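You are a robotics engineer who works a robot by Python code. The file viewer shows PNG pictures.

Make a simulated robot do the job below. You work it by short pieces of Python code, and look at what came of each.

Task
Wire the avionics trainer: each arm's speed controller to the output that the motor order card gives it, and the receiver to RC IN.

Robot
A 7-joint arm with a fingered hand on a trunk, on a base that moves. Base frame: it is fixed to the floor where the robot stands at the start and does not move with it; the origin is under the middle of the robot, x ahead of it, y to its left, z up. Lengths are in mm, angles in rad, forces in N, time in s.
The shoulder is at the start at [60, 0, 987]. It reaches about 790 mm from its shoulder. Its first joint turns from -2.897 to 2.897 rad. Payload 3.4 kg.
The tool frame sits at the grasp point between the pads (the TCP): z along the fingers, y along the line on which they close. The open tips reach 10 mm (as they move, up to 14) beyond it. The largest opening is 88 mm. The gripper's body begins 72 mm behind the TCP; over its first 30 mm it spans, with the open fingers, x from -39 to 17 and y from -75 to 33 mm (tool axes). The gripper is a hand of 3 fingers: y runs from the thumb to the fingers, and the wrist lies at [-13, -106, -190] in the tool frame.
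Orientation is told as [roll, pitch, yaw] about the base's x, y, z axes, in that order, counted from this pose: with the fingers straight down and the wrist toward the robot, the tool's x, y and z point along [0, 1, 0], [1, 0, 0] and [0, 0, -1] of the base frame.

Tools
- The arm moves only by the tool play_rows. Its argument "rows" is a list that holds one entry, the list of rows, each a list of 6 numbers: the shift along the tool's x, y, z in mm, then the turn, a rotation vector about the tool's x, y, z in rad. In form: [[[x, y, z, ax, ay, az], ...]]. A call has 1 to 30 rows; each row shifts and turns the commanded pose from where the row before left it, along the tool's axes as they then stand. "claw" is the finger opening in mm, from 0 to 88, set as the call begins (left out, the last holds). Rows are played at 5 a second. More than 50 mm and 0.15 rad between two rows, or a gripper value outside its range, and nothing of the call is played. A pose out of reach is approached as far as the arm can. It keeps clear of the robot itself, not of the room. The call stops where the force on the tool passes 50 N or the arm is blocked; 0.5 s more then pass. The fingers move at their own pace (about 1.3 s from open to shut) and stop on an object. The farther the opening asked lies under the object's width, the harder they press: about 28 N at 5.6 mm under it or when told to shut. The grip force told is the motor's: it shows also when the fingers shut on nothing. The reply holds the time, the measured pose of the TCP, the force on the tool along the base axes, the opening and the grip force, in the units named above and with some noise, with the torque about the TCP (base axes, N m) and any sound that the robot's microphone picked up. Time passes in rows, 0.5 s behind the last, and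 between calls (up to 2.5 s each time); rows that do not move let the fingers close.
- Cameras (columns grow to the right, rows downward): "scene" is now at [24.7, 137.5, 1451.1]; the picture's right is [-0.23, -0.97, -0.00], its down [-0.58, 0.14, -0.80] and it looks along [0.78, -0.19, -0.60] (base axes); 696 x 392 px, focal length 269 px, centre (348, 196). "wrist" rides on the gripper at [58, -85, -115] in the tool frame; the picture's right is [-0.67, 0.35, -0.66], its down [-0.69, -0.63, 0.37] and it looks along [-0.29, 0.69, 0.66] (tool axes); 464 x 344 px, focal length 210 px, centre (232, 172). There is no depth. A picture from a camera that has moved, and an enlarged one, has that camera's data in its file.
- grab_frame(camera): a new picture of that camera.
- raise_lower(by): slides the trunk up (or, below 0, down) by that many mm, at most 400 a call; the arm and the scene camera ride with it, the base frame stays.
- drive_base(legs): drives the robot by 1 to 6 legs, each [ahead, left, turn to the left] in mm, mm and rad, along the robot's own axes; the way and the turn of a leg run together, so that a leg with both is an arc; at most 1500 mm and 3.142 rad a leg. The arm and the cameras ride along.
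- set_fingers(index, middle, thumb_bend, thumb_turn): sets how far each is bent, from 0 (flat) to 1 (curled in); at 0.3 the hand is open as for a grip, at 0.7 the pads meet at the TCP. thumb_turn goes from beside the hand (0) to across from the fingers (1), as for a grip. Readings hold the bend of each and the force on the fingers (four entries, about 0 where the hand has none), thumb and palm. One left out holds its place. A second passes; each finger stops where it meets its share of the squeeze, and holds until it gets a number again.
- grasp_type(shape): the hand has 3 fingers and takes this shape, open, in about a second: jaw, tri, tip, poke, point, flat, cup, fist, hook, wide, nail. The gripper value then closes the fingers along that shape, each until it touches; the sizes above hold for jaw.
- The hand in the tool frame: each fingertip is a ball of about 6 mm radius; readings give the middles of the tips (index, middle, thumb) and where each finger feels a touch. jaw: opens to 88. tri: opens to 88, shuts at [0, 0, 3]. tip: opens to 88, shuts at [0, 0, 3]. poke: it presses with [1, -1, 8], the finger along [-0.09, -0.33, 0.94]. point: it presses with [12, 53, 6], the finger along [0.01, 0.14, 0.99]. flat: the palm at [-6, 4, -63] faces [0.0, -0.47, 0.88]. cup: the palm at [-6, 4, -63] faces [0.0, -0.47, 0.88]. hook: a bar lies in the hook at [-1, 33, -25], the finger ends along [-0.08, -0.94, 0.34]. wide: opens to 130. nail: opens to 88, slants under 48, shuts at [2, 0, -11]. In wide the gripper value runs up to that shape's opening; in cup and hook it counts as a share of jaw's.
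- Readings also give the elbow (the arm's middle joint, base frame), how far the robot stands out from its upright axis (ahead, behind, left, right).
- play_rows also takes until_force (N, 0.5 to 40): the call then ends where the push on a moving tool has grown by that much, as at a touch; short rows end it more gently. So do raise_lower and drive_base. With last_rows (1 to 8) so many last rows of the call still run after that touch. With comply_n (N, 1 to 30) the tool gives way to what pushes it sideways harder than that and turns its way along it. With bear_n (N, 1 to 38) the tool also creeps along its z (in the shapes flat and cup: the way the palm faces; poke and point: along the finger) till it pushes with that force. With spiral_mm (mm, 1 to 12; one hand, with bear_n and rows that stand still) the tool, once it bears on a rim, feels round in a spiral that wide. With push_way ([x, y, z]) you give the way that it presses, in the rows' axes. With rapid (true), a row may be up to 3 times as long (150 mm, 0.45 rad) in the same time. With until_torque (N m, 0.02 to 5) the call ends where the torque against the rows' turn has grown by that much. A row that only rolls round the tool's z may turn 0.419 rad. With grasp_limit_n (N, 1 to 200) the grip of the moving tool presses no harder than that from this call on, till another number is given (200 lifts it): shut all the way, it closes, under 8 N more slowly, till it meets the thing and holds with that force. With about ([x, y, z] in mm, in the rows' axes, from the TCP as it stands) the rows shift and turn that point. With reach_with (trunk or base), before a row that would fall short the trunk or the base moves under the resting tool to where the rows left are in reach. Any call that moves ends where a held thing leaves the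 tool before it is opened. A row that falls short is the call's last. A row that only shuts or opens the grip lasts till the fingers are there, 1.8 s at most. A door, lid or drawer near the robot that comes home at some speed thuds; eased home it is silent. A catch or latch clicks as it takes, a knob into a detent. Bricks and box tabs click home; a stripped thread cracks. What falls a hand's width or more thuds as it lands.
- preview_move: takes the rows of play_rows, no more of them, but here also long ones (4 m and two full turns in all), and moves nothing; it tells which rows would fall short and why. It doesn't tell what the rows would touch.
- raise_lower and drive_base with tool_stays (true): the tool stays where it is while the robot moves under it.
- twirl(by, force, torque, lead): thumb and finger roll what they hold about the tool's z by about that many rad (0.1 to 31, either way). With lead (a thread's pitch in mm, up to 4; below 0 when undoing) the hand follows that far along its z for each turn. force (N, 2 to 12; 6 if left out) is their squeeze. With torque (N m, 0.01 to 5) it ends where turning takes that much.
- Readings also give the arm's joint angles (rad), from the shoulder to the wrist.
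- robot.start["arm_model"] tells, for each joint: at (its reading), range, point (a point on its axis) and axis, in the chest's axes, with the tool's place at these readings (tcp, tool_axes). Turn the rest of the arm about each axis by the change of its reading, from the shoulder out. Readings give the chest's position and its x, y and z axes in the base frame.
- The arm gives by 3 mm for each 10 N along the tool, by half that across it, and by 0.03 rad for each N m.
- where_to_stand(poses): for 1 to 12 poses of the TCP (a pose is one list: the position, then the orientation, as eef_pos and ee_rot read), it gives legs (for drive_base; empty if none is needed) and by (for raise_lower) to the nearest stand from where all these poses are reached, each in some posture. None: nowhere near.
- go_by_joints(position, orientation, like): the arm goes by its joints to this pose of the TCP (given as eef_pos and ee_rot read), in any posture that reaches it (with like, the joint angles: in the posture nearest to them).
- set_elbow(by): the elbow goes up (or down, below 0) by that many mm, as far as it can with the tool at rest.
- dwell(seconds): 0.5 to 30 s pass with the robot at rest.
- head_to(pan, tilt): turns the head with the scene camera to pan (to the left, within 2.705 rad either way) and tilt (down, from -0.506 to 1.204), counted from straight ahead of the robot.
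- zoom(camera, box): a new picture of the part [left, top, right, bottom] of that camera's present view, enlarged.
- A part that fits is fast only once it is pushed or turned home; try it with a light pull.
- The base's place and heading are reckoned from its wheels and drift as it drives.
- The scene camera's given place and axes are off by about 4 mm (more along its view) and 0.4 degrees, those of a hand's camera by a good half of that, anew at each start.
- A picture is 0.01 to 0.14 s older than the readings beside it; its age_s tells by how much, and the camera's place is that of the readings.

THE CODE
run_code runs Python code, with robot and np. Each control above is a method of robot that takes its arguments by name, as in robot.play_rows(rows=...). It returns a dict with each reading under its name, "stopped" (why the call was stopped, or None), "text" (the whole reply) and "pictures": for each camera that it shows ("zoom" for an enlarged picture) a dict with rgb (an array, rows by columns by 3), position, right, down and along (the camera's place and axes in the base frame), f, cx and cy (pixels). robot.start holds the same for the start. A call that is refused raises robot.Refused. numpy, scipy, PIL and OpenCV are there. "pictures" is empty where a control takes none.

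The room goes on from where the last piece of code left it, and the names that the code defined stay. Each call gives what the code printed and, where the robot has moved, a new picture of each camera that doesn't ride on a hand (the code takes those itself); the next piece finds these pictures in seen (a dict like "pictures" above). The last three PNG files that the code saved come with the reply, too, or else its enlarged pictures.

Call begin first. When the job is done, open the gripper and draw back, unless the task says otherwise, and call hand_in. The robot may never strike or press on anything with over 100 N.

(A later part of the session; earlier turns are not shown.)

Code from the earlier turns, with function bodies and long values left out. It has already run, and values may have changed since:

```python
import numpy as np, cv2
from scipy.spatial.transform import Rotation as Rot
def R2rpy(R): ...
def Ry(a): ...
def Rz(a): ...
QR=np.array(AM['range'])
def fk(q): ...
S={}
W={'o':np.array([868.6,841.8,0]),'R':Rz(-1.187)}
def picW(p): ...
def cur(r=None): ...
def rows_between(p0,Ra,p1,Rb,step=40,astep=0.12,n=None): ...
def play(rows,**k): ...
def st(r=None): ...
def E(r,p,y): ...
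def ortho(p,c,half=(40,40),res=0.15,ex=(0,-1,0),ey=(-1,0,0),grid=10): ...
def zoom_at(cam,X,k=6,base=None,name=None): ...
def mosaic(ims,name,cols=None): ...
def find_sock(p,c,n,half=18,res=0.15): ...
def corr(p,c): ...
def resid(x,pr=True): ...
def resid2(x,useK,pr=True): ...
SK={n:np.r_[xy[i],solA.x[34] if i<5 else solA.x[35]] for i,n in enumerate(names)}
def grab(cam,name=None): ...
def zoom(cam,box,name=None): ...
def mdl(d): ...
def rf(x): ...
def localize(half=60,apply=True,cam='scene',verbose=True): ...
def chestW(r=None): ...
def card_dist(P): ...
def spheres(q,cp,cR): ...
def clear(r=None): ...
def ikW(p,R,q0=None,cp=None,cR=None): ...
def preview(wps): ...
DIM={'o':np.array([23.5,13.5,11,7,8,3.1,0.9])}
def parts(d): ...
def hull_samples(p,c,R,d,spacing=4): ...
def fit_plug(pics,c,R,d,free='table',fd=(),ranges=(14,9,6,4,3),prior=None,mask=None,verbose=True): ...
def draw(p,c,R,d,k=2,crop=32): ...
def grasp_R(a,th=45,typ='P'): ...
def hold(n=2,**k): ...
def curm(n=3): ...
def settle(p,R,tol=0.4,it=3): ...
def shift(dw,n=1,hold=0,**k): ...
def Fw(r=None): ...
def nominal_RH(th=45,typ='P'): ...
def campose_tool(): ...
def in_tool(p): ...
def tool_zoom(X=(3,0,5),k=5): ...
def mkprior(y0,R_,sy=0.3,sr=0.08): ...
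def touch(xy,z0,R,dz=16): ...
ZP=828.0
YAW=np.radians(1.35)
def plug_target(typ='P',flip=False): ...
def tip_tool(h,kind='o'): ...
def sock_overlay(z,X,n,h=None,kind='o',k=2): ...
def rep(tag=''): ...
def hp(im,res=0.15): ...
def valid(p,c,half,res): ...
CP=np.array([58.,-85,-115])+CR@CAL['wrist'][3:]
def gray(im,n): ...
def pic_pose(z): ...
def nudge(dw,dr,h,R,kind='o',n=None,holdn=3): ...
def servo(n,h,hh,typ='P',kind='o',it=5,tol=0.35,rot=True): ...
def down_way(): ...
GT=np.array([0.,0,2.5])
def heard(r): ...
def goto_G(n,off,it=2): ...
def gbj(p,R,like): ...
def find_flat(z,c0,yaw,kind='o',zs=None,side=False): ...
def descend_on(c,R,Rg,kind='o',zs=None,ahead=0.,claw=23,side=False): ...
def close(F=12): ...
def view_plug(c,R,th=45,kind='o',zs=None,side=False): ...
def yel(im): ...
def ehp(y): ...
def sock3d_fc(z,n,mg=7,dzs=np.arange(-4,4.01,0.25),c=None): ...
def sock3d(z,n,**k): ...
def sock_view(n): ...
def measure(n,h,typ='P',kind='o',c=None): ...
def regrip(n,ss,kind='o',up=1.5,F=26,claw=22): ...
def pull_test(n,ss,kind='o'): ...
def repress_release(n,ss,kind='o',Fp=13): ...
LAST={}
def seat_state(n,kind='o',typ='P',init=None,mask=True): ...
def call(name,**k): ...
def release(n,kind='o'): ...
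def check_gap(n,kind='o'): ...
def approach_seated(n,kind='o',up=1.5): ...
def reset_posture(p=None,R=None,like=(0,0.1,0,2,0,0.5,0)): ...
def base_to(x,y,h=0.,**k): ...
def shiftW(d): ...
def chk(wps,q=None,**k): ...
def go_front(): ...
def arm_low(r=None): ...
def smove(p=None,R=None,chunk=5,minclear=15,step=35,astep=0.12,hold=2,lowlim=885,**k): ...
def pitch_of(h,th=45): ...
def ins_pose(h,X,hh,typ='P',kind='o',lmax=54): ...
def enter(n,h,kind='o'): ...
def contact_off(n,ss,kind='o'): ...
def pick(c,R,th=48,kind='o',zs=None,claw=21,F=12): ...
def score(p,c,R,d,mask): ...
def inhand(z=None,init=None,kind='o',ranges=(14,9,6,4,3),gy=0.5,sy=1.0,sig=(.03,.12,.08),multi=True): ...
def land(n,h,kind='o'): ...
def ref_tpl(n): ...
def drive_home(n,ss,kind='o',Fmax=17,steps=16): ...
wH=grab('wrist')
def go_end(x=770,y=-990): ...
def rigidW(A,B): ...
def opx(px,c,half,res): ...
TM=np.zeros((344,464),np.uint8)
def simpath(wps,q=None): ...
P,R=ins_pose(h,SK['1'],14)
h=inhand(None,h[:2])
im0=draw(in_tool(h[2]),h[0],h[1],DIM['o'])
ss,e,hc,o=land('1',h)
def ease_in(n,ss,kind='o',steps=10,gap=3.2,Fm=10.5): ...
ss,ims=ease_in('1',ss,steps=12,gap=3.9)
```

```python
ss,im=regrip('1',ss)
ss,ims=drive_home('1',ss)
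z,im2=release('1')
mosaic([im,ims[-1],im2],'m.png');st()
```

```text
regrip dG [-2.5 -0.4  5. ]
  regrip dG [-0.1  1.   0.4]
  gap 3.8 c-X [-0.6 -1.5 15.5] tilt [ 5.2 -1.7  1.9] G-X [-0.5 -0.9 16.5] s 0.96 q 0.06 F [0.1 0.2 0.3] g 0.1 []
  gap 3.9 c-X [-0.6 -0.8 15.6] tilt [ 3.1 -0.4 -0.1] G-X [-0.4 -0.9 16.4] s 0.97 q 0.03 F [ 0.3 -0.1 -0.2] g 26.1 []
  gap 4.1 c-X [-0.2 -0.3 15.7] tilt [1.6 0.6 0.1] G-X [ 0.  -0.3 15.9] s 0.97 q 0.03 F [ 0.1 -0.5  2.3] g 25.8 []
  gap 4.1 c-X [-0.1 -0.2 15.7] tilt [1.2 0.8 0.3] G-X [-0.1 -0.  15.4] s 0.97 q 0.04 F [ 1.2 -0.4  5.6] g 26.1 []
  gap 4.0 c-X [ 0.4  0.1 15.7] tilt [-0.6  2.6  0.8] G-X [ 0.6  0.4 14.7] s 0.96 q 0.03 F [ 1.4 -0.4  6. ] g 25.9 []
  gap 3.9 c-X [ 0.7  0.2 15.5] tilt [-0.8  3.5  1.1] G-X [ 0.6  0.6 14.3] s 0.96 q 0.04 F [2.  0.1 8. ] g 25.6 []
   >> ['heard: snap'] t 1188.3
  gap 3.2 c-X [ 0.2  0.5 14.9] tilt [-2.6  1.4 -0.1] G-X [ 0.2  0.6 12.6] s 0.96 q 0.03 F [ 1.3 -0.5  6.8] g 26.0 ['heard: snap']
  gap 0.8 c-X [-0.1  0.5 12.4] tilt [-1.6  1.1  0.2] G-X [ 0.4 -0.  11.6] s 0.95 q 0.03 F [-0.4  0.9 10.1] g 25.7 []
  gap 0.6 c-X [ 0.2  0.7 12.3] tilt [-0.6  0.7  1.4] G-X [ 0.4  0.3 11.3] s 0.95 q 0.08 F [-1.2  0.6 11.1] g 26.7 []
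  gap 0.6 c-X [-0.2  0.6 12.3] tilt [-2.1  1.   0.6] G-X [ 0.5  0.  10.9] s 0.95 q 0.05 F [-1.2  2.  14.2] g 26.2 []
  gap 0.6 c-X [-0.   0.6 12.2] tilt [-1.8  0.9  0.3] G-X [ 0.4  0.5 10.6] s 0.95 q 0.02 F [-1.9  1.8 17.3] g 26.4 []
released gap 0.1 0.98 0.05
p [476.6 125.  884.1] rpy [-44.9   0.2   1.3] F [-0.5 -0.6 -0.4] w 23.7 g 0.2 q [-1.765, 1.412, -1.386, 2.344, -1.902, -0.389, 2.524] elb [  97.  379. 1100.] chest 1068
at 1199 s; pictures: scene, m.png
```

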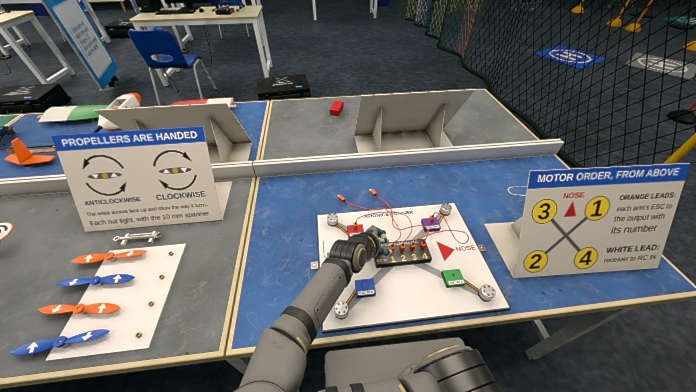

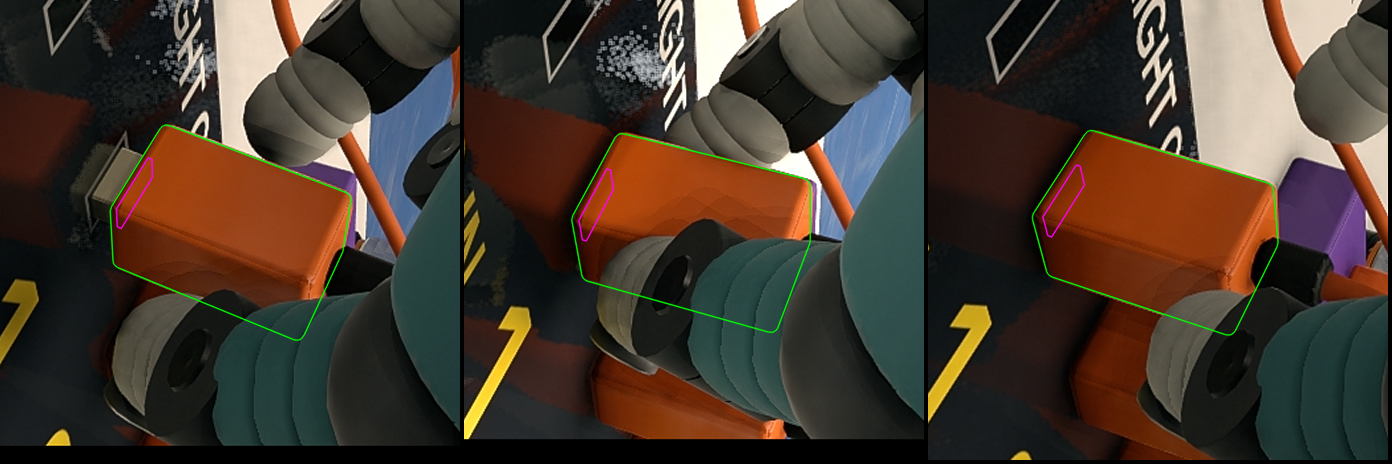

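```python
def second_press(n,kind='o',Fmax=16):
    ss=approach_seated(n,kind)
    hold(7,claw=0,grasp_limit_n=26);ss=seat_state(n,kind,init=ss['h'])
    ss,ims=drive_home(n,ss,kind,Fmax=Fmax)
    z,im=release(n,kind);return ims[-1],im
i1,i2=second_press('1')
p,Rt=cur();shift(-Rt[:,2]*45+[0,0,10],n=4,hold=1);shift([0,20,100],n=4,hold=2)
smove([540,200,1080],E(-10,0,0));st()
reset_posture([580,200,1110],E(0,0,0),like=(-0.1,0.1,0,1.9,0,0.6,0))
call('raise_lower',by=-70);smove([650,230,1010],E(0,0,0),hold=3);st();wH=grab('wrist')
mosaic([i1,i2,wH['rgb']],'m.png');mosaic([ortho(wH,[730,170,ZP],(150,110),0.4,grid=20)],'o.png')
```

```text
gap 0.3 c-X [-0.2  0.4 12. ] tilt [-1.4 -0.8  1.5] G-X [ 0.  -0.2 12.7] s 0.94 q 0.06 F [ 0.2  0.1 -0.4] g 0.0 []
  gap 0.3 c-X [-0.3  0.6 12. ] tilt [-1.6 -0.4 -0.8] G-X [ 0.5 -0.2 12.7] s 0.95 q 0.04 F [ 1.2 -0.   0. ] g 25.4 []
  gap 0.3 c-X [-0.2  0.4 12. ] tilt [-1.1  0.  -0.8] G-X [ 0.8 -0.4 12.3] s 0.95 q 0.04 F [-0.4  0.4  2.9] g 25.4 []
  gap 0.3 c-X [-0.2  0.5 12. ] tilt [-1.3 -0.1 -0.5] G-X [ 0.9 -0.3 12. ] s 0.95 q 0.05 F [-0.4  0.2  5.7] g 26.0 []
  gap 0.4 c-X [-0.3  0.4 12. ] tilt [-1.3 -0.2  0. ] G-X [ 1.  -0.5 11.4] s 0.95 q 0.05 F [ 0.1 -0.   9.2] g 26.0 []
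  gap 0.4 c-X [-0.3  0.6 12. ] tilt [-1.8 -0.5  0. ] G-X [ 1.  -0.3 10.9] s 0.95 q 0.04 F [-0.8  0.4 12.2] g 25.9 []
  gap 0.3 c-X [-0.2  0.4 12. ] tilt [-1.4  0.1 -0.4] G-X [ 1.  -0.3 10.7] s 0.95 q 0.03 F [-1.   0.2 15. ] g 25.6 []
  gap 0.2 c-X [ 0.   0.3 11.9] tilt [-0.4  0.2  0.1] G-X [ 0.7  0.4 10.1] s 0.94 q 0.04 F [-1.7  0.5 17.5] g 25.6 []
released gap 0.1 0.98 0.05
p [ 541.8  200.1 1083.4] rpy [-9.8 -0.1 -0.2] F [0.3 0.4 0.4] w 25.4 g 0.0 q [-1.564, 0.977, -1.901, 1.885, -2.065, -1.007, 2.588] elb [ 148.  330. 1224.] chest 1069
Traceback (most recent call last):
  File "code131", line 10, in <module>
    reset_posture([580,200,1110],E(0,0,0),like=(-0.1,0.1,0,1.9,0,0.6,0))
    ~~~~~~~~~~~~~^^^^^^^^^^^^^^^^^^^^^^^^^^^^^^^^^^^^^^^^^^^^^^^^^^^^^^^
  File "code78", line 4, in reset_posture
    q,ok=ikW(p,R,like);r=gbj(p,R,q);st()
                         ~~~^^^^^^^
  File "code57", line 3, in gbj
    return call('go_by_joints',position=[float(x) for x in w2b(p)],orientation=[float(x) for x in R2rpy(W['R']@R)],like=[float(x) for x in like])
  File "code74", line 3, in call
    r=getattr(robot,name)(**k)
Refused: it found no way there; nothing moved
at 1221 s; pictures: scene, 2270_zoom.png, 2278_zoom.png, 2280_zoom.png
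```

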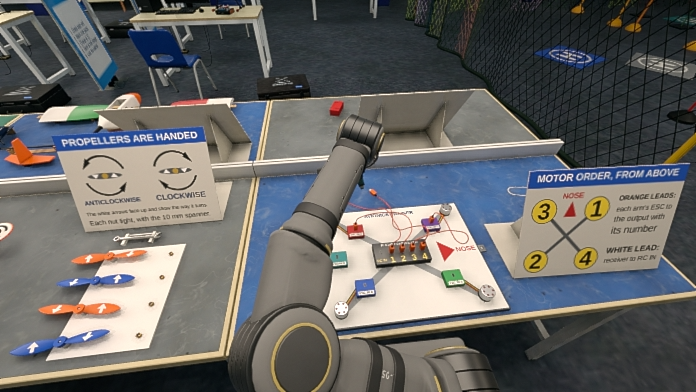

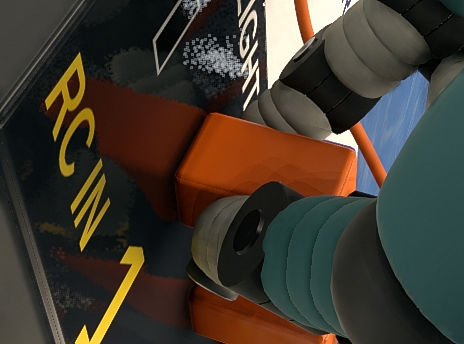

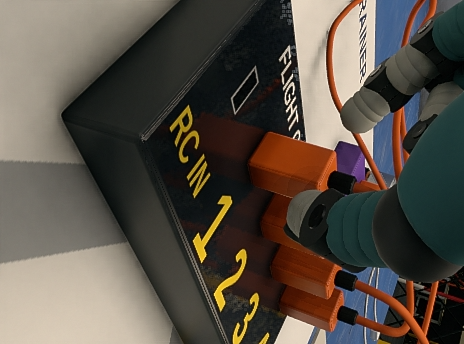

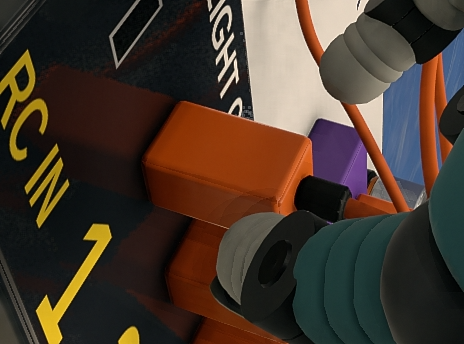

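```python
smove([600,150,1180],E(0,-25,0));call('set_elbow',by=150);smove([640,120,1260],E(0,-50,0));st()
try: reset_posture([620,120,1250],E(0,-35,0),like=(-0.0,0.0,0,1.8,0,0.3,0))
except Exception as ex: print(ex)
```

```text
p [ 640.3  120.6 1261.1] rpy [  0.2 -49.9  -0.2] F [ 0.1 -0.4 -0.4] w 25.4 g 0.1 q [-2.187, 0.176, -2.316, 1.885, -0.75, -0.213, 0.864] elb [ 120.  156. 1329.] chest 1067
p [ 620.6  119.1 1250.9] rpy [  0.1 -35.4  -0. ] F [ 0.1 -0.4  0.9] w 25.4 g 0.0 q [-0.075, -0.133, -0.106, 1.768, 0.119, 0.244, -0.138] elb [ 113.  118. 1328.] chest 1067
at 1229 s; pictures: scene
```

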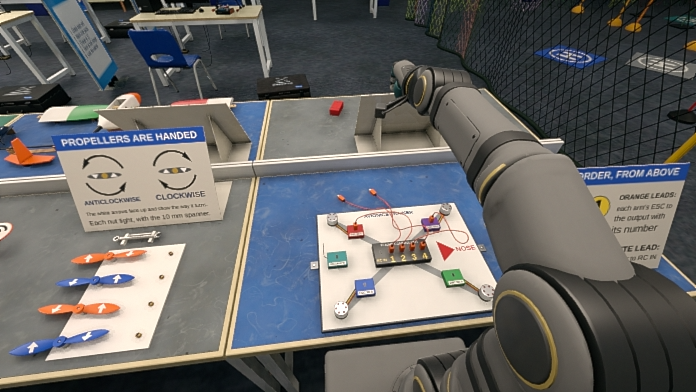

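```python
call('raise_lower',by=-50);base_to(10,20);localize()
smove([620,200,1060],E(0,-5,0));smove([640,260,1000],E(0,-5,0),hold=3);st();wH=grab('wrist','w.png')
mosaic([ortho(wH,[730,200,ZP],(150,110),0.4,grid=20)],'o.png')
```

```text
base [  11.   18. 1019.] -0.003
loc n 17 / 17 rot -0.001 shift at FC [ 0.7 -0.7] rms 0.17
p [638.6 262.6 998.5] rpy [-0.1 -4.8  0.3] F [-0.2  0.3 -0.8] w 25.4 g 0.1 q [-0.354, 0.686, 0.223, 1.07, -0.637, 0.81, 0.777] elb [ 246.   91. 1201.] chest 1020
at 1236 s; pictures: scene, w.png, o.png
```

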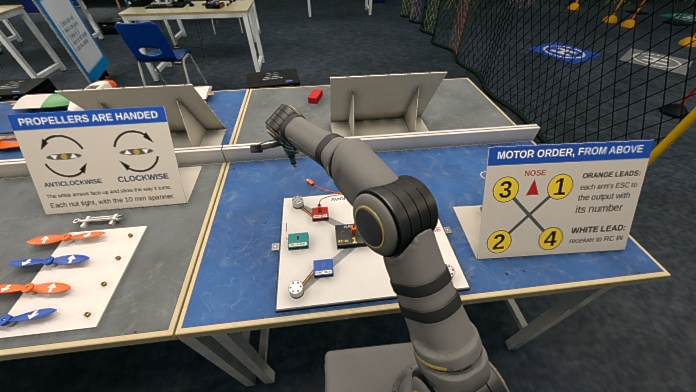

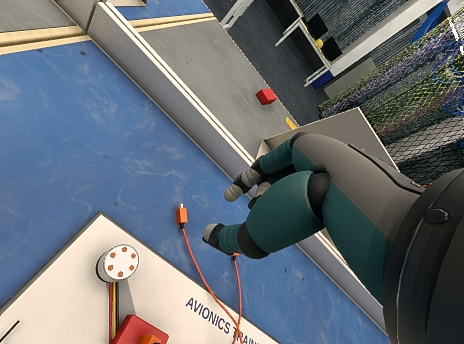

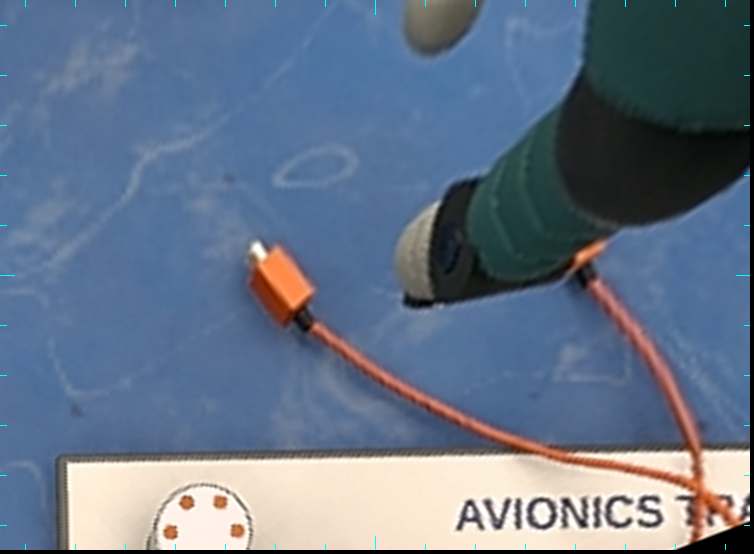

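```python
zW=zoom_at('wrist',[726,237,ZP],6,wH)
c,R=find_flat(zW,[726,237],np.radians(36));cs,Rs=find_flat(zW,[726,237],np.radians(36),side=True)
mosaic([draw(zW,c,R,DIM['o']),draw(zW,cs,Rs,DIM['o'])],'m.png')
```

```text
fit n 112 med 0.13 inl 0.82
plug [725.  238.1 828. ] yaw 39.5
fit n 123 med 0.07 inl 0.99
plug [724.1 238.2 829. ] yaw 38.8
at 1236 s; pictures: m.png
```

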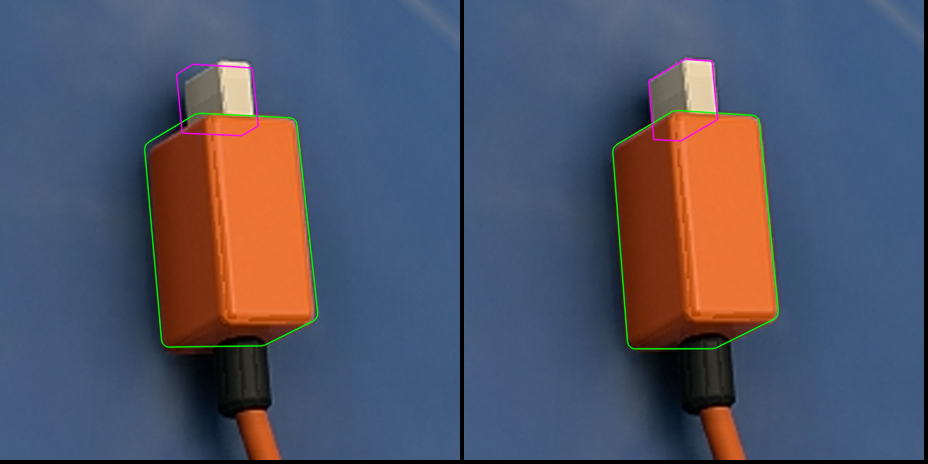

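```python
CFG={'psi':0.,'white':False}
DIM['s']=DIM['o'][[0,2,1,3,5,4,6]]
def Q_(): return Rz(CFG['psi'])
def plug_target(typ='P',flip=False): return Rz(YAW+CFG['psi'])@E(-45,0,0)@nominal_RH(45,'P')
def Rins(): return Rz(YAW+CFG['psi'])@E(-45,0,0)
def seat_state(n,kind='o',typ='P',init=None,mask=True):
    zv=sock_view(n);X,s=sock3d(zv,n,mg=6);z=tool_zoom();Rp=plug_target(typ);p,Rt=pic_pose(z);d=DIM[kind].copy();d[3]=0.5;Q=Q_()
    if s<0.5: X=LAST.get('X'+n,SK[n]);print('   (socket match weak)')
    else: X=X+(z['position']-zv['position']);LAST['X'+n]=X
    best=None;inits=[]
    if init is not None and np.linalg.norm(init[0])<12: inits.append((p+Rt@init[0],Rt@init[1]))
    inits.append((X+LAST[n][0],LAST[n][1]) if n in LAST else (X+[0,0,d[0]/2+3.8],Rp))
    for c0,R_ in inits:
        c,R,_,q=fit_plug([z],c0,R_,d,'free',ranges=(18,12,8,5,3),mask=[TM] if mask else None,verbose=False,prior=lambda c,R:np.r_[((c+R[:,0]*(c-X)[2])-X)[:2]/0.3,Q.T@Rot.from_matrix(R@Rp.T).as_rotvec()/[.1,.04,.02],(c[2]-c0[2])/2])
        if best is None or q<best[2]:best=(c,R,q)
        if q<0.035:break
    c,R,q=best
    r=S['r'];F=W['R'].T@np.array(r.get('mean force',r['force']));gap=(c-X)[2]-d[0]/2;t=np.degrees(Q.T@Rot.from_matrix(R@Rp.T).as_rotvec())
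    if q<0.2: LAST[n]=(c-X,R)
    print('  gap',round(gap,1),'c-X',(Q.T@(c-X)).round(1),'tilt',t.round(1),'G-X',(Q.T@(p+Rt@GT-X)).round(1),'s',round(s,2),'q',round(q,2),'F',(Q.T@F).round(1),'g',r['grasp_force'])
    return dict(h=(Rt.T@(c-p),Rt.T@R),off=c-X,gap=gap,F=F,t=t,im=draw(z,c,R,d),G=p+Rt@GT-X,s=s,z=z,X=X)
def ease_in(n,ss,kind='o',steps=10,gap=3.2,Fm=10.5):
    ims=[ss['im']];Q=Q_()
    for i in range(steps):
        if ss['F'][2]>Fm or ss['gap']<gap or ss['G'][2]<ss['gap']+5.5:break
        t=ss['t'];F=Q.T@ss['F']
        r=shift(Q@[np.clip(-0.15*(t[1]-0.5)+0.08*F[0],-.7,.7),np.clip(0.22*(t[0]-0.3),-.8,.8),-1.0 if F[2]<7 else (-0.6 if F[2]<9 else 0)],hold=3)
        ss=seat_state(n,kind,init=ss['h']);ims.append(ss['im'])
    return ss,ims
def drive_home(n,ss,kind='o',Fmax=17,steps=16):
    ims=[];Q=Q_()
    for i in range(steps):
        off=Q.T@ss['off'] if ss['gap']>0.9 else np.zeros(3);F=Q.T@ss['F']
        r=shift(Q@[np.clip(-0.3*off[0]+0.15*F[0],-.8,.8),np.clip(-0.7*off[1],-.8,.8),-1.4],hold=3)
        ss=seat_state(n,kind,init=ss['h']);ims.append(ss['im'])
        if ss['F'][2]>Fmax or ss['G'][2]<7.5:break
    return ss,ims
def regrip(n,ss,kind='o',up=1.5,F=26,claw=22):
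    for i in range(4):
        if ss['F'][2]<4.5 and i==0:break
        r=shift([0,0,1.2],hold=2)
        if r['mean force'][2]<4:break
    hold(4,claw=claw);Rn=Rins()
    for k in range(2):
        zv=sock_view(n);X,s=sock3d(zv,n,mg=6);p,Rt=pic_pose(zv)
        if s<0.38 or np.linalg.norm(X-SK[n])>5: X=SK[n]
        tgt=X+ss['off']*[0.7,0.7,1]+[0,0,up];print('  regrip dG',(tgt-p-Rt@GT).round(1))
        if k and np.linalg.norm(tgt-p-Rt@GT)<0.7:break
        play(rows_between(p,Rt,tgt-Rn@GT,Rn,4,0.04)+[[0.]*6]*3)
    ss=seat_state(n,kind,mask=False);im=ss['im']
    hold(7,claw=0,grasp_limit_n=F)
    ss=seat_state(n,kind,init=ss['h']);return ss,im
def approach_seated(n,kind='o',up=1.5):
    Rn=Rins();d=DIM[kind];tgt=SK[n]+[0,0,d[0]/2+up]
    smove(tgt-Rn@GT-Rn[:,2]*22,Rn,step=10,astep=0.06,hold=3)
    LAST[n]=(np.array([0,0,d[0]/2]),plug_target())
    zv=sock_view(n);X,s=sock3d(zv,n,mg=6);p,Rt=pic_pose(zv)
    if s<0.38 or np.linalg.norm(X-SK[n])>5: X=SK[n]
    play(rows_between(p,Rt,X+[0,0,d[0]/2+up]-Rn@GT,Rn,5,0.04)+[[0.]*6]*3)
    ss=seat_state(n,kind,mask=False)
    e=np.array([0,0,d[0]/2+up])-ss['G']
    if np.linalg.norm(e)>0.7 and np.linalg.norm(e)<5: shift(e,hold=3);ss=seat_state(n,kind,mask=False)
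    return ss
CFG['psi']=np.pi/2
print(np.degrees(R2rpy(Rins())),Rins()@[-13,-106,-190],Rins()@CP)
for bx,by in [(10,20),(-60,20),(-100,0),(-60,80)]:
    q,ok=ikW(SK['grn']+[0,0,15],Rins(),[0.3,0.3,0,2.2,1,0.5,-2],cp=[bx,by,1019]);print(bx,by,ok,q.round(2))
```

```text
[-45.     0.    91.35] [-122.626 -108.919  143.543] [-121.274  -90.017   38.395]
10 20 False [ 1.44  0.25  0.77  2.46  1.17  0.89 -2.95]
-60 20 True [ 1.64  0.8   1.2   2.23  0.51  0.49 -2.95]
-100 0 True [ 1.42  0.8   1.12  2.12  0.6   0.45 -2.95]
-60 80 True [ 1.65  0.82  1.1   2.07  0.44  0.66 -2.95]
at 1236 s; pictures: none, as the robot has not moved
```

```python
import inspect
names=[k for k,v in list(globals().items()) if callable(v) and getattr(v,'__module__',None) in (None,'__main__',__name__) and not k.startswith('_')]
st();print(QR)
sc=grab('scene');wr=grab('wrist')
mosaic([cv2.resize(sc['rgb'],None,fx=2,fy=2,interpolation=cv2.INTER_CUBIC)],'a.png')
mosaic([cv2.resize(wr['rgb'],None,fx=2,fy=2,interpolation=cv2.INTER_CUBIC)],'b.png')
```

```text
p [638.6 262.6 998.5] rpy [-0.1 -4.8  0.3] F [-0.2  0.3 -0.8] w 25.4 g 0.1 q [-0.354, 0.686, 0.223, 1.07, -0.637, 0.81, 0.777] elb [ 246.   91. 1201.] chest 1020
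[[-2.862  2.862]
 [-1.466  2.059]
 [-2.566  2.566]
 [ 0.035  2.566]
 [-2.862  2.862]
 [-2.007  2.007]
 [-3.002  3.002]]
at 1236 s; pictures: a.png, b.png
```

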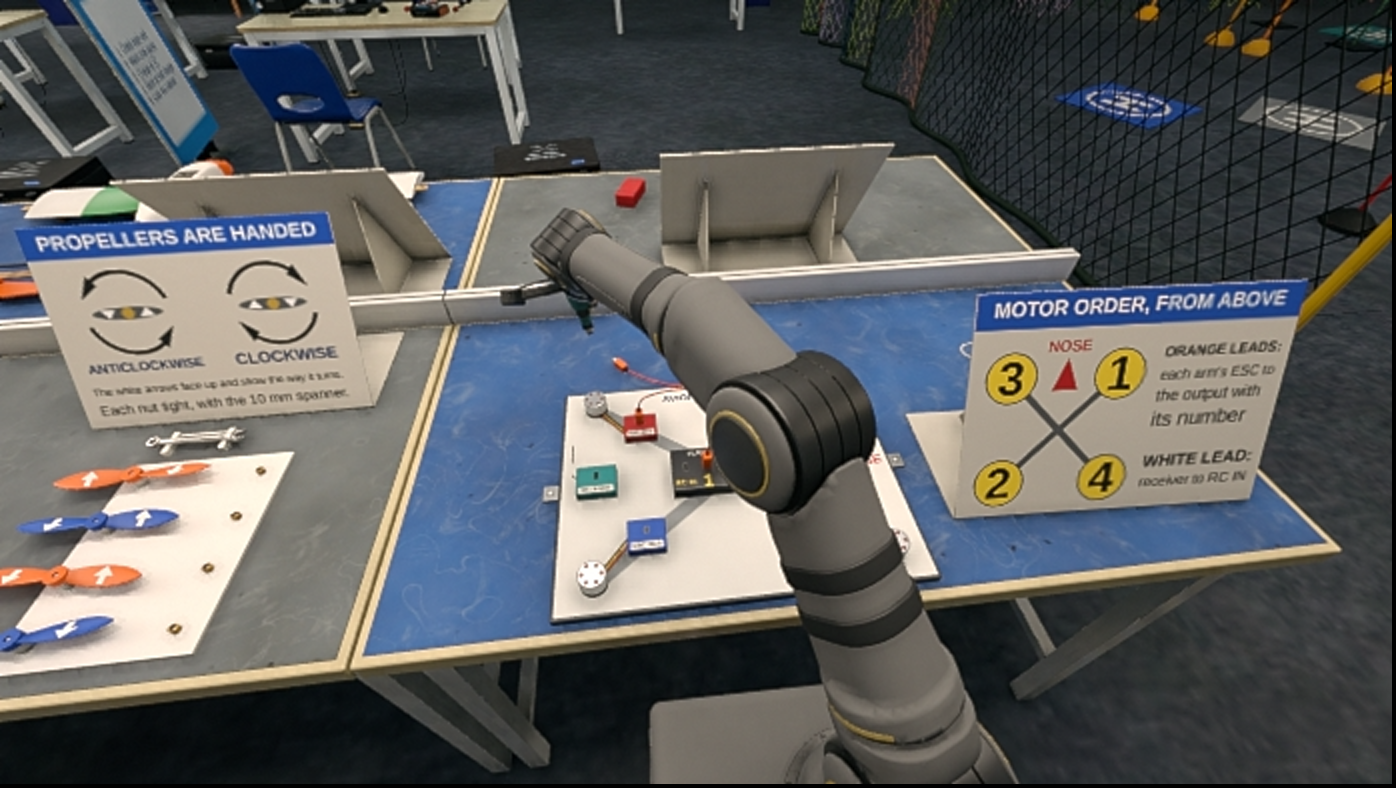

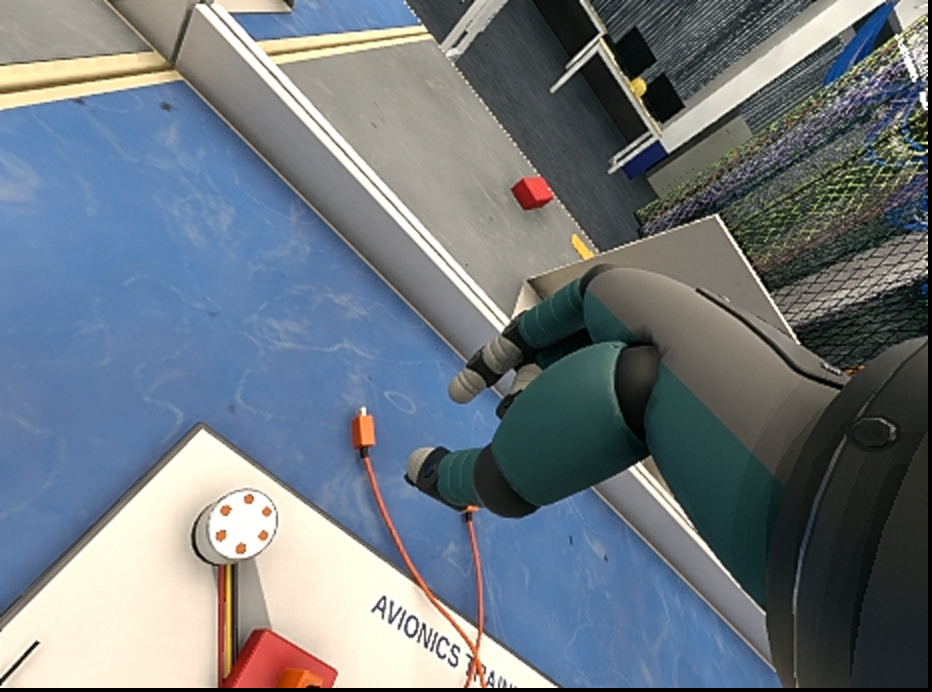

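```python
Ri=Rins();Pg=SK['grn']+[0,0,14]-Ri@GT
rng=np.random.default_rng(0)
def sols(P,R,cp,h=0.,n=30):
    out=[]
    for k in range(n):
        q0=np.array([rng.uniform(-1,1),rng.uniform(-.5,1),rng.uniform(-1,1),rng.uniform(.8,2.3),rng.uniform(-2.5,2.5),rng.uniform(-1.5,1.5),rng.uniform(-2.5,2.5)])
        q,ok=ikW(P,R,q0,cp=cp,cR=Rz(h))
        if ok:
            s=spheres(q,np.array(cp,float),Rz(h));m=s[2:16,0]+s[2:16,3]>275
            lo=(s[2:16][m,2]-s[2:16][m,3]).min() if m.any() else 2000
            out.append((np.minimum(q-QR[:,0],QR[:,1]-q).min(),q,(card_dist(s[:,:3])-s[:,3]).min(),lo,s[7,:3]))
    return out
print(chestW())
for cp in [(-100,0,1020),(-200,0,1020),(-100,150,1020),(-200,-150,1020),(-200,150,1020),(-150,-300,1020)]:
    o=sols(Pg,Ri,cp);o=[x for x in o if x[4][2]>1100];o.sort(key=lambda x:-x[0])
    print(cp)
    for x in o[:2]+[y for y in o if y[1][5]>0][:2]: print('   ',round(x[0],2),x[1].round(2),round(x[2]),round(x[3]),x[4].round())
Rg=grasp_R(Rz(np.radians(38.8))[:,0],48)
print('pick');chk([(cs+[0,0,60],Rg),(cs,Rg)])
```

```text
(array([  12.67 ,   18.487, 1019.5  ]), array([[ 1.   ,  0.004,  0.   ],
       [-0.004,  1.   ,  0.001],
       [ 0.   , -0.001,  1.   ]]))
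(-100, 0, 1020)
    0.44 [ 1.22  0.59  0.85  2.12 -2.12 -0.61 -0.11] 134 959 [  41. -145. 1224.]
    0.44 [ 0.99  0.48  0.59  2.12 -1.94 -0.73 -0.21] 134 959 [  57. -112. 1237.]
    0.13 [0.6  0.42 0.17 2.12 1.36 0.88 2.87] 134 959 [  76.  -73. 1245.]
    0.11 [ 2.75 -0.63  2.22  2.12  1.71  1.33  2.85] 134 959 [ 129.   40. 1218.]
(-200, 0, 1020)
    0.88 [ 0.5   0.68  0.19  1.68 -1.91 -0.83 -0.01] 134 959 [  30.  -85. 1202.]
    0.88 [ 0.06  0.7  -0.36  1.68 -1.62 -1.06 -0.06] 134 959 [  52.  -24. 1199.]
    0.21 [ 1.01  0.9   0.88  1.68  0.56  0.54 -2.8 ] 134 959 [  -2. -170. 1166.]
    0.08 [ 0.92  0.82  0.74  1.68  0.76  0.6  -2.92] 134 959 [   5. -152. 1179.]
(-100, 150, 1020)
    0.8 [ 0.81  0.65  0.05  1.71 -2.07 -1.16 -0.16] 134 959 [  90.   17. 1206.]
    0.71 [ 0.53  0.67 -0.3   1.71 -1.89 -1.3  -0.22] 134 959 [ 118.   47. 1203.]
    0.14 [ 1.5   0.94  0.97  1.71  0.32  0.85 -2.87] 134 959 [   4.  -69. 1158.]
    0.13 [ 0.06  0.92 -0.94  1.71  1.63  1.65  2.87] 134 959 [ 178.  110. 1162.]
(-200, -150, 1020)
    0.75 [ 0.53  0.71  0.66  1.82 -1.86 -0.37 -0.02] 134 959 [  34. -229. 1201.]
    0.75 [ 0.41  0.65  0.5   1.82 -1.74 -0.45 -0.06] 134 959 [  35. -208. 1208.]
    0.75 [ 0.91  1.12  1.22  1.82 -0.74  0.2  -1.51] 134 959 [  33. -319. 1124.]
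    0.75 [ 0.83  0.97  1.08  1.82  0.12  0.16 -2.26] 134 959 [  34. -296. 1154.]
(-200, 150, 1020)
    0.79 [ 0.65  0.91  0.03  1.25 -2.07 -1.17  0.09] 134 959 [  42.   14. 1153.]
    0.79 [ 0.57  0.91 -0.09  1.25 -1.98 -1.22  0.06] 134 959 [  49.   24. 1153.]
    0.29 [ 1.13  1.11  0.86  1.25  0.28  0.93 -2.71] 134 959 [ -12.  -59. 1116.]
    0.29 [ 1.13  1.11  0.86  1.25  0.28  0.93 -2.71] 134 959 [ -12.  -59. 1117.]
(-150, -300, 1020)
    0.66 [-0.04  0.58  0.42  1.91 -0.91 -0.28 -0.59] 134 959 [  79. -280. 1221.]
    0.66 [ 0.09  0.62  0.58  1.91 -0.79 -0.23 -0.78] 134 959 [  87. -297. 1215.]
    0.64 [ 0.54  1.04  1.2   1.91 -2.22  0.29  0.22] 134 959 [ 125. -392. 1141.]
    0.29 [-0.22  0.55  0.21  1.91  2.16  0.35  2.72] 134 959 [  70. -257. 1225.]
pick
   ik True [-0.75  1.03 -0.56  1.19 -0.69  0.24  2.44] 363.0
   ik True [-0.8   1.21 -0.67  1.15 -0.68  0.16  2.6 ] 361.0
at 1236 s; pictures: none, as the robot has not moved
```

```python
def natural(P,R,cp,h=0.,q0=(0,.7,0,1.5,.6,.6,-2.3),sw=0.):
    # IK with q3 held at sw
    q=np.array(q0,float);q[2]=sw;cR=Rz(h);p=cR.T@(np.array(P,float)-cp);Rr=cR.T@R
    for k in range(150):
        pp,RR,Pp,A=fk(q);e=np.r_[(p-pp)/300,Rot.from_matrix(Rr@RR.T).as_rotvec()]
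        if np.linalg.norm(e)<1e-3: return q,True
        J=np.r_[np.cross(A,pp-Pp).T/300,A.T];J[:,2]=0
        dq=J.T@np.linalg.solve(J@J.T+0.001*np.eye(6),e);m=np.abs(dq).max()
        q=q+dq*(min(1,0.3/m))
    return q,False
for cz in (1020,930,860):
  for x,y in [(-200,-100),(-200,-250),(-200,-400),(-300,-100),(-300,-250),(-120,-450)]:
    cp=np.array([x,y,cz],float);q,ok=natural(Pg,Ri,cp);s=spheres(q,cp,np.eye(3))
    print(cp,ok,q.round(2),(card_dist(s[:,:3])-s[:,3]).min().round(),s[7,:3].round())
print(robot.start['text'][:1500])
```

```text
[-200. -100. 1020.] True [ 0.12  0.6   0.    1.8   1.53  0.74 -3.22] 134.0 [  35. -120. 1216.]
[-200. -250. 1020.] True [-0.25  0.63  0.    1.75  1.8   0.49 -3.22] 134.0 [  36. -206. 1211.]
[-200. -400. 1020.] True [-0.56  0.82  0.    1.42  1.75  0.24 -2.95] 134.0 [  42. -288. 1174.]
[-300. -100. 1020.] True [ 0.09  0.93  0.    1.21  1.26  0.77 -2.84] 134.0 [ -11. -121. 1148.]
[-300. -250. 1020.] True [-0.2   0.97  0.    1.15  1.29  0.54 -2.68] 134.0 [ -10. -204. 1140.]
[-120. -450. 1020.] True [-0.75  0.71  0.    1.61  2.66  0.17 -3.75] 134.0 [  84. -318. 1196.]
[-200. -100.  930.] True [ 0.12  0.4   0.    1.77  1.29  0.78 -2.88] 134.0 [  -6. -116. 1156.]
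[-200. -250.  930.] True [-0.25  0.44  0.    1.71  1.37  0.49 -2.73] 134.0 [  -2. -215. 1151.]
[-200. -400.  930.] True [-0.56  0.65  0.    1.38  0.98  0.28 -2.16] 134.0 [  18. -302. 1116.]
[-300. -100.  930.] True [ 0.09  0.78  0.    1.17  1.09  0.84 -2.59] 134.0 [ -33. -119. 1091.]
[-300. -250.  930.] True [-0.2   0.82  0.    1.1   1.02  0.62 -2.35] 134.0 [ -30. -208. 1083.]
[-120. -450.  930.] True [-0.75  0.53  0.    1.58  0.87  0.1  -1.95] 134.0 [  59. -341. 1138.]
[-200. -100.  860.] True [ 0.12  0.3   0.    1.67  1.11  0.85 -2.63] 134.0 [ -30. -113. 1099.]
[-200. -250.  860.] True [-0.25  0.34  0.    1.62  1.05  0.56 -2.37] 134.0 [ -24. -221. 1094.]
[-200. -400.  860.] True [-0.56  0.58  0.    1.27  0.61  0.42 -1.76] 134.0 [   6. -310. 1060.]
[-300. -100.  860.] True [ 0.09  0.72  0.    1.04  0.96  0.94 -2.38] 134.0 [ -43. -118. 1033.]
[-300. -250.  860.] True [-0.2   0.77  0.    0.96  0.83  0.73 -2.11] 134.0 [ -38. -209. 1024.]
[-120. -450.  860.] True [-0.75  0.44  0.    1.48  0.29  0.27 -1.37] 134.0 [  45. -354. 1082.]
clock: 0.0
eef_pos: [373.7, -322.8, 1023.1]
ee_rot: [0.0, 0.001, 0.001]
force: [0.0, 0.5, -0.4]
moment: [0.0, -0.04, -0.04]
gripper_width: 87.4
grasp_force: 0.1
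shape: jaw
bend: [0.3, 0.3, 0.3, 0.97]
finger forces: [0.0, 0.0, 0.0, 0.1, 0.1, 0.0]
fingertips: [[4.7, 49.5, 1.0], [-8.9, 50.0, 3.2], [-0.5, -49.4, 1.0]]
joint angles: [1.131, 0.192, 0.131, 1.562, 0.583, 1.086, -1.204]
elbow: [98.1, -73.1, 1235.6]
trunk travel left (down, up): [-460.0, 130.0]
robot x, y, heading: [-0.4, -2.0, 0.001]
stands out: [437.0, 245.0, 239.0, 383.0]
chest position: [-0.9, -0.3, 986.7]
chest axes: [[1.0, 0.0, 0.0006], [0.0, 1.0, 0.0], [-0.0006, 0.0, 1.0]]
head pan, tilt: [-0.236, 0.646]
at 1236 s; pictures: none, as the robot has not moved
```

```python
smove([600,200,1120],E(0,-10,0));smove([480,-90,1170],E(0,-20,-10));st()
sc=grab('scene');z1=zoom_at('scene',[580,90,860],2.6,sc)
wr=grab('wrist')
mosaic([cv2.resize(z1['rgb'],None,fx=2,fy=2,interpolation=cv2.INTER_CUBIC)],'a.png')
mosaic([cv2.resize(wr['rgb'],None,fx=2,fy=2,interpolation=cv2.INTER_CUBIC)],'b.png')
```

```text
p [ 480.6  -87.4 1169.3] rpy [  0.1 -19.8  -9.8] F [0.  0.5 0.7] w 25.4 g 0.1 q [0.014, -0.333, -0.253, 1.888, 0.047, 0.593, -0.154] elb [  17.    7. 1277.] chest 1019
at 1241 s; pictures: scene, a.png, b.png
```

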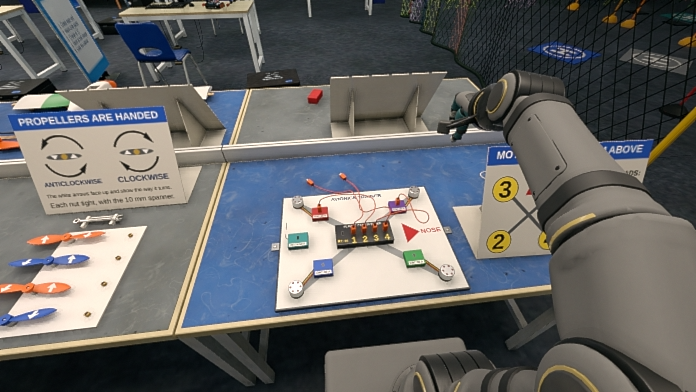

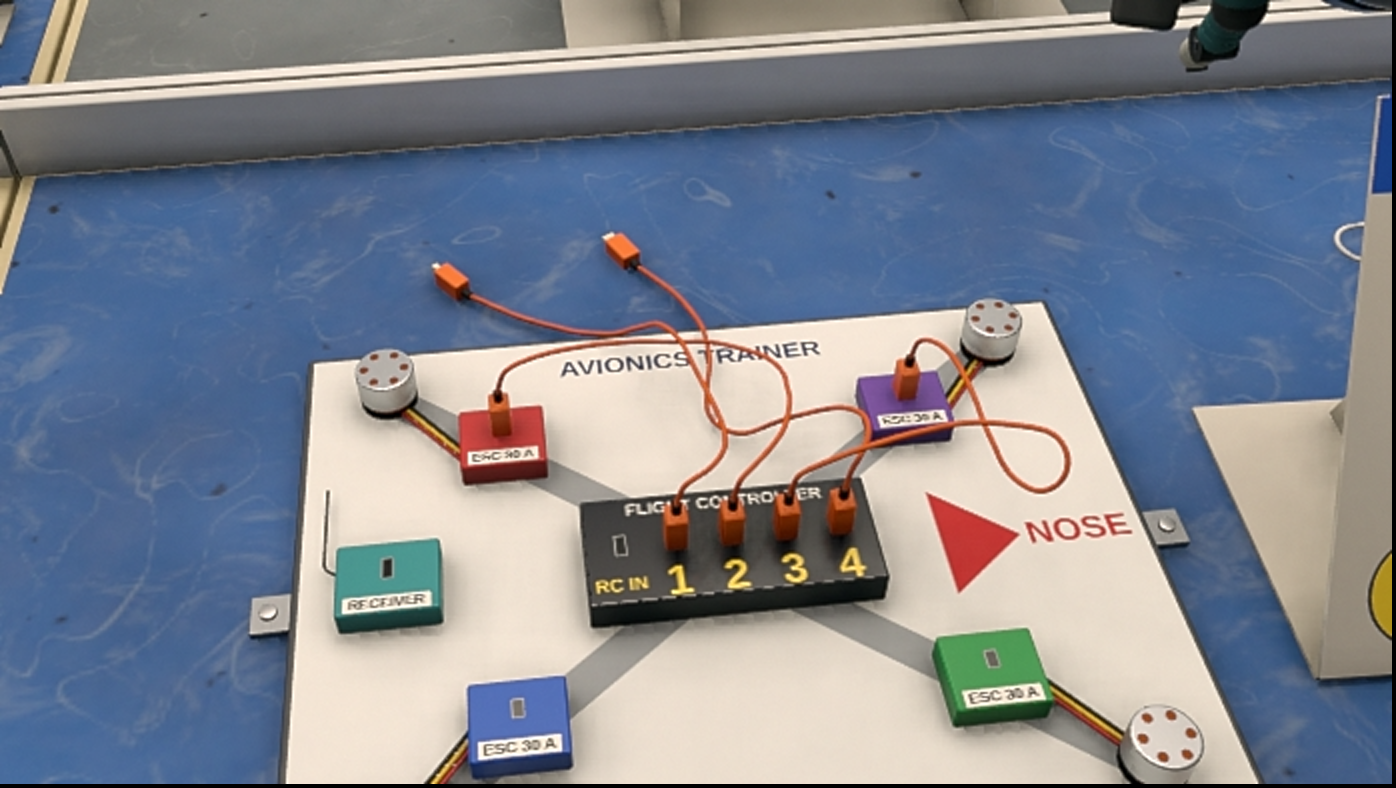

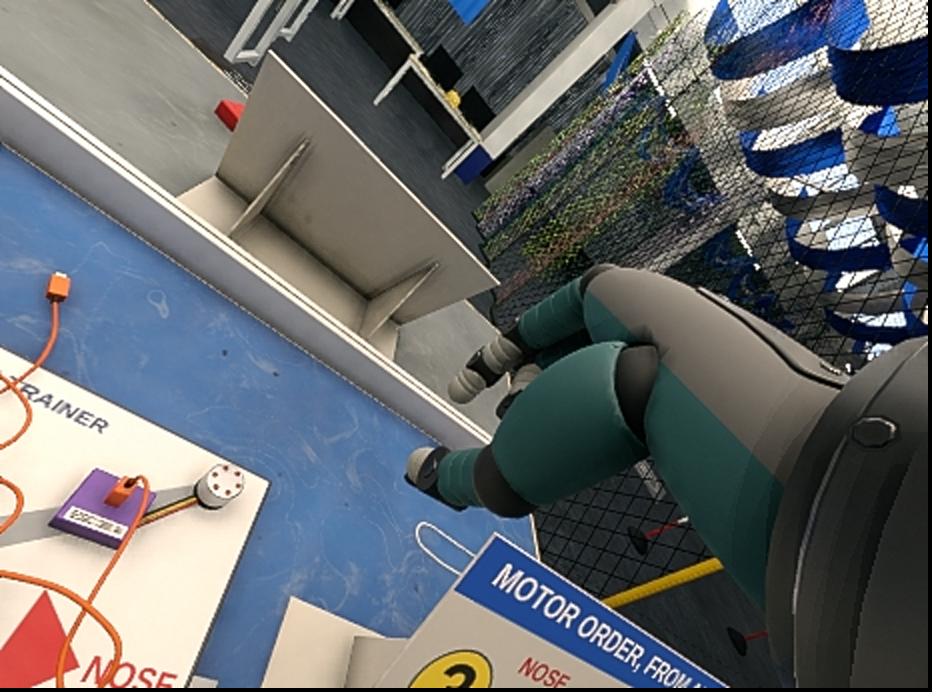

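```python
z2=zoom_at('scene',[600,100,870],7,sc)
mosaic([cv2.resize(z2['rgb'],None,fx=2,fy=2,interpolation=cv2.INTER_CUBIC)],'a.png')
```

```text
at 1241 s; pictures: a.png
```

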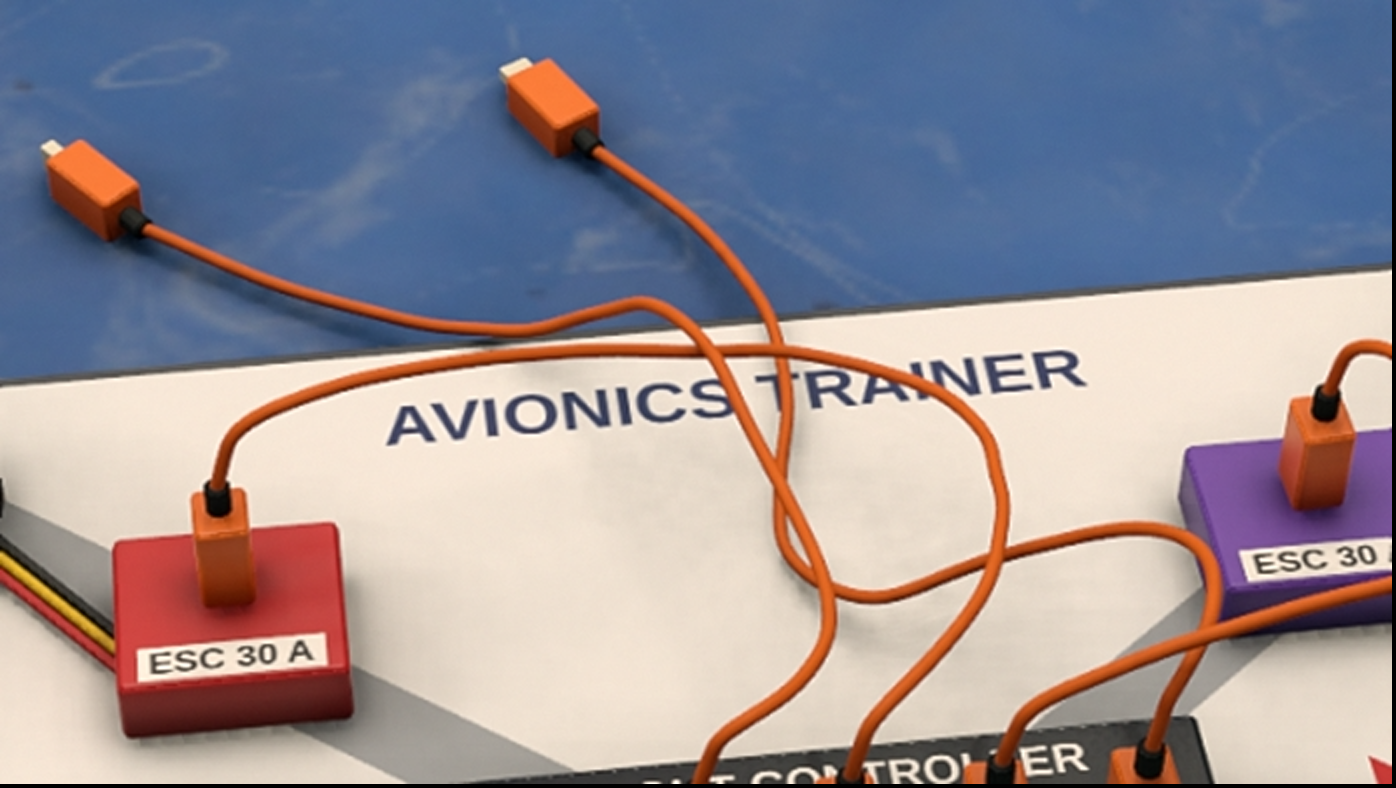

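```python
c,R=find_flat(z2,cs,np.radians(38.8),'s')
smove([600,150,1080],E(10,-15,-25));smove([660,200,980],E(35,0,-45));st()
h,ims=pick(c,R,48,'s',claw=20)
print(pitch_of(h));mosaic(ims,'a.png')
```

```text
fit n 59 med 0.12 inl 0.98
plug [722.8 236.  829. ] yaw 38.0
p [660.  201.  977.1] rpy [ 35.2   0.1 -44.9] F [0.7 0.7 0.3] w 25.4 g 0.0 q [-0.147, 0.576, 0.335, 1.442, -1.1, 0.607, 2.121] elb [ 236.   49. 1221.] chest 1019
p [685.8 205.2 912.5] rpy [ 47.7   0.1 -52. ] F [ 0.1 -0.4  0. ] w 20.6 g 0.1 q [-0.314, 0.728, 0.115, 1.494, -1.653, 0.483, 2.971] elb [ 261.   83. 1193.] chest 1019
fit n 112 med 0.06 inl 1.0
plug [724.7 236.4 829. ] yaw 38.7
STOPPED play_rows stopped in row 18: the force on the tool changed by as much as was ask
down F [0.6 1.  0.9] [0.0, 0.0, 0.0, 0.0, 0.7, 0.0] z 829.7 aim 830.3
grasp in plug [ 2.6 -0.7 -1.1] plug [724.8 237.3 830. ] q 0.04 yaw err -1.0
closed 9.7 [11.1, 0.1, 0.1, 0.0, 11.2, 0.0]
p [723.1 233.8 854.9] rpy [ 48.   -0.1 -51.5] F [-0.6 -0.7 -0.5] w 9.7 g 11.9 q [-0.105, 1.093, 0.538, 1.176, -1.901, 0.682, 2.859] elb [ 312.   59. 1112.] chest 1020
inhand c [-0.2  0.3  2.5] grasp in plug [ 0.1 -0.2  0.1] rot [0.1 2.2 4.8] score [(0.063, 0.3), (0.065, 0.3), (0.065, 0.2), (0.065, 0.2)] g 11.9
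2.2267852216545143
at 1263 s; pictures: scene, a.png
```

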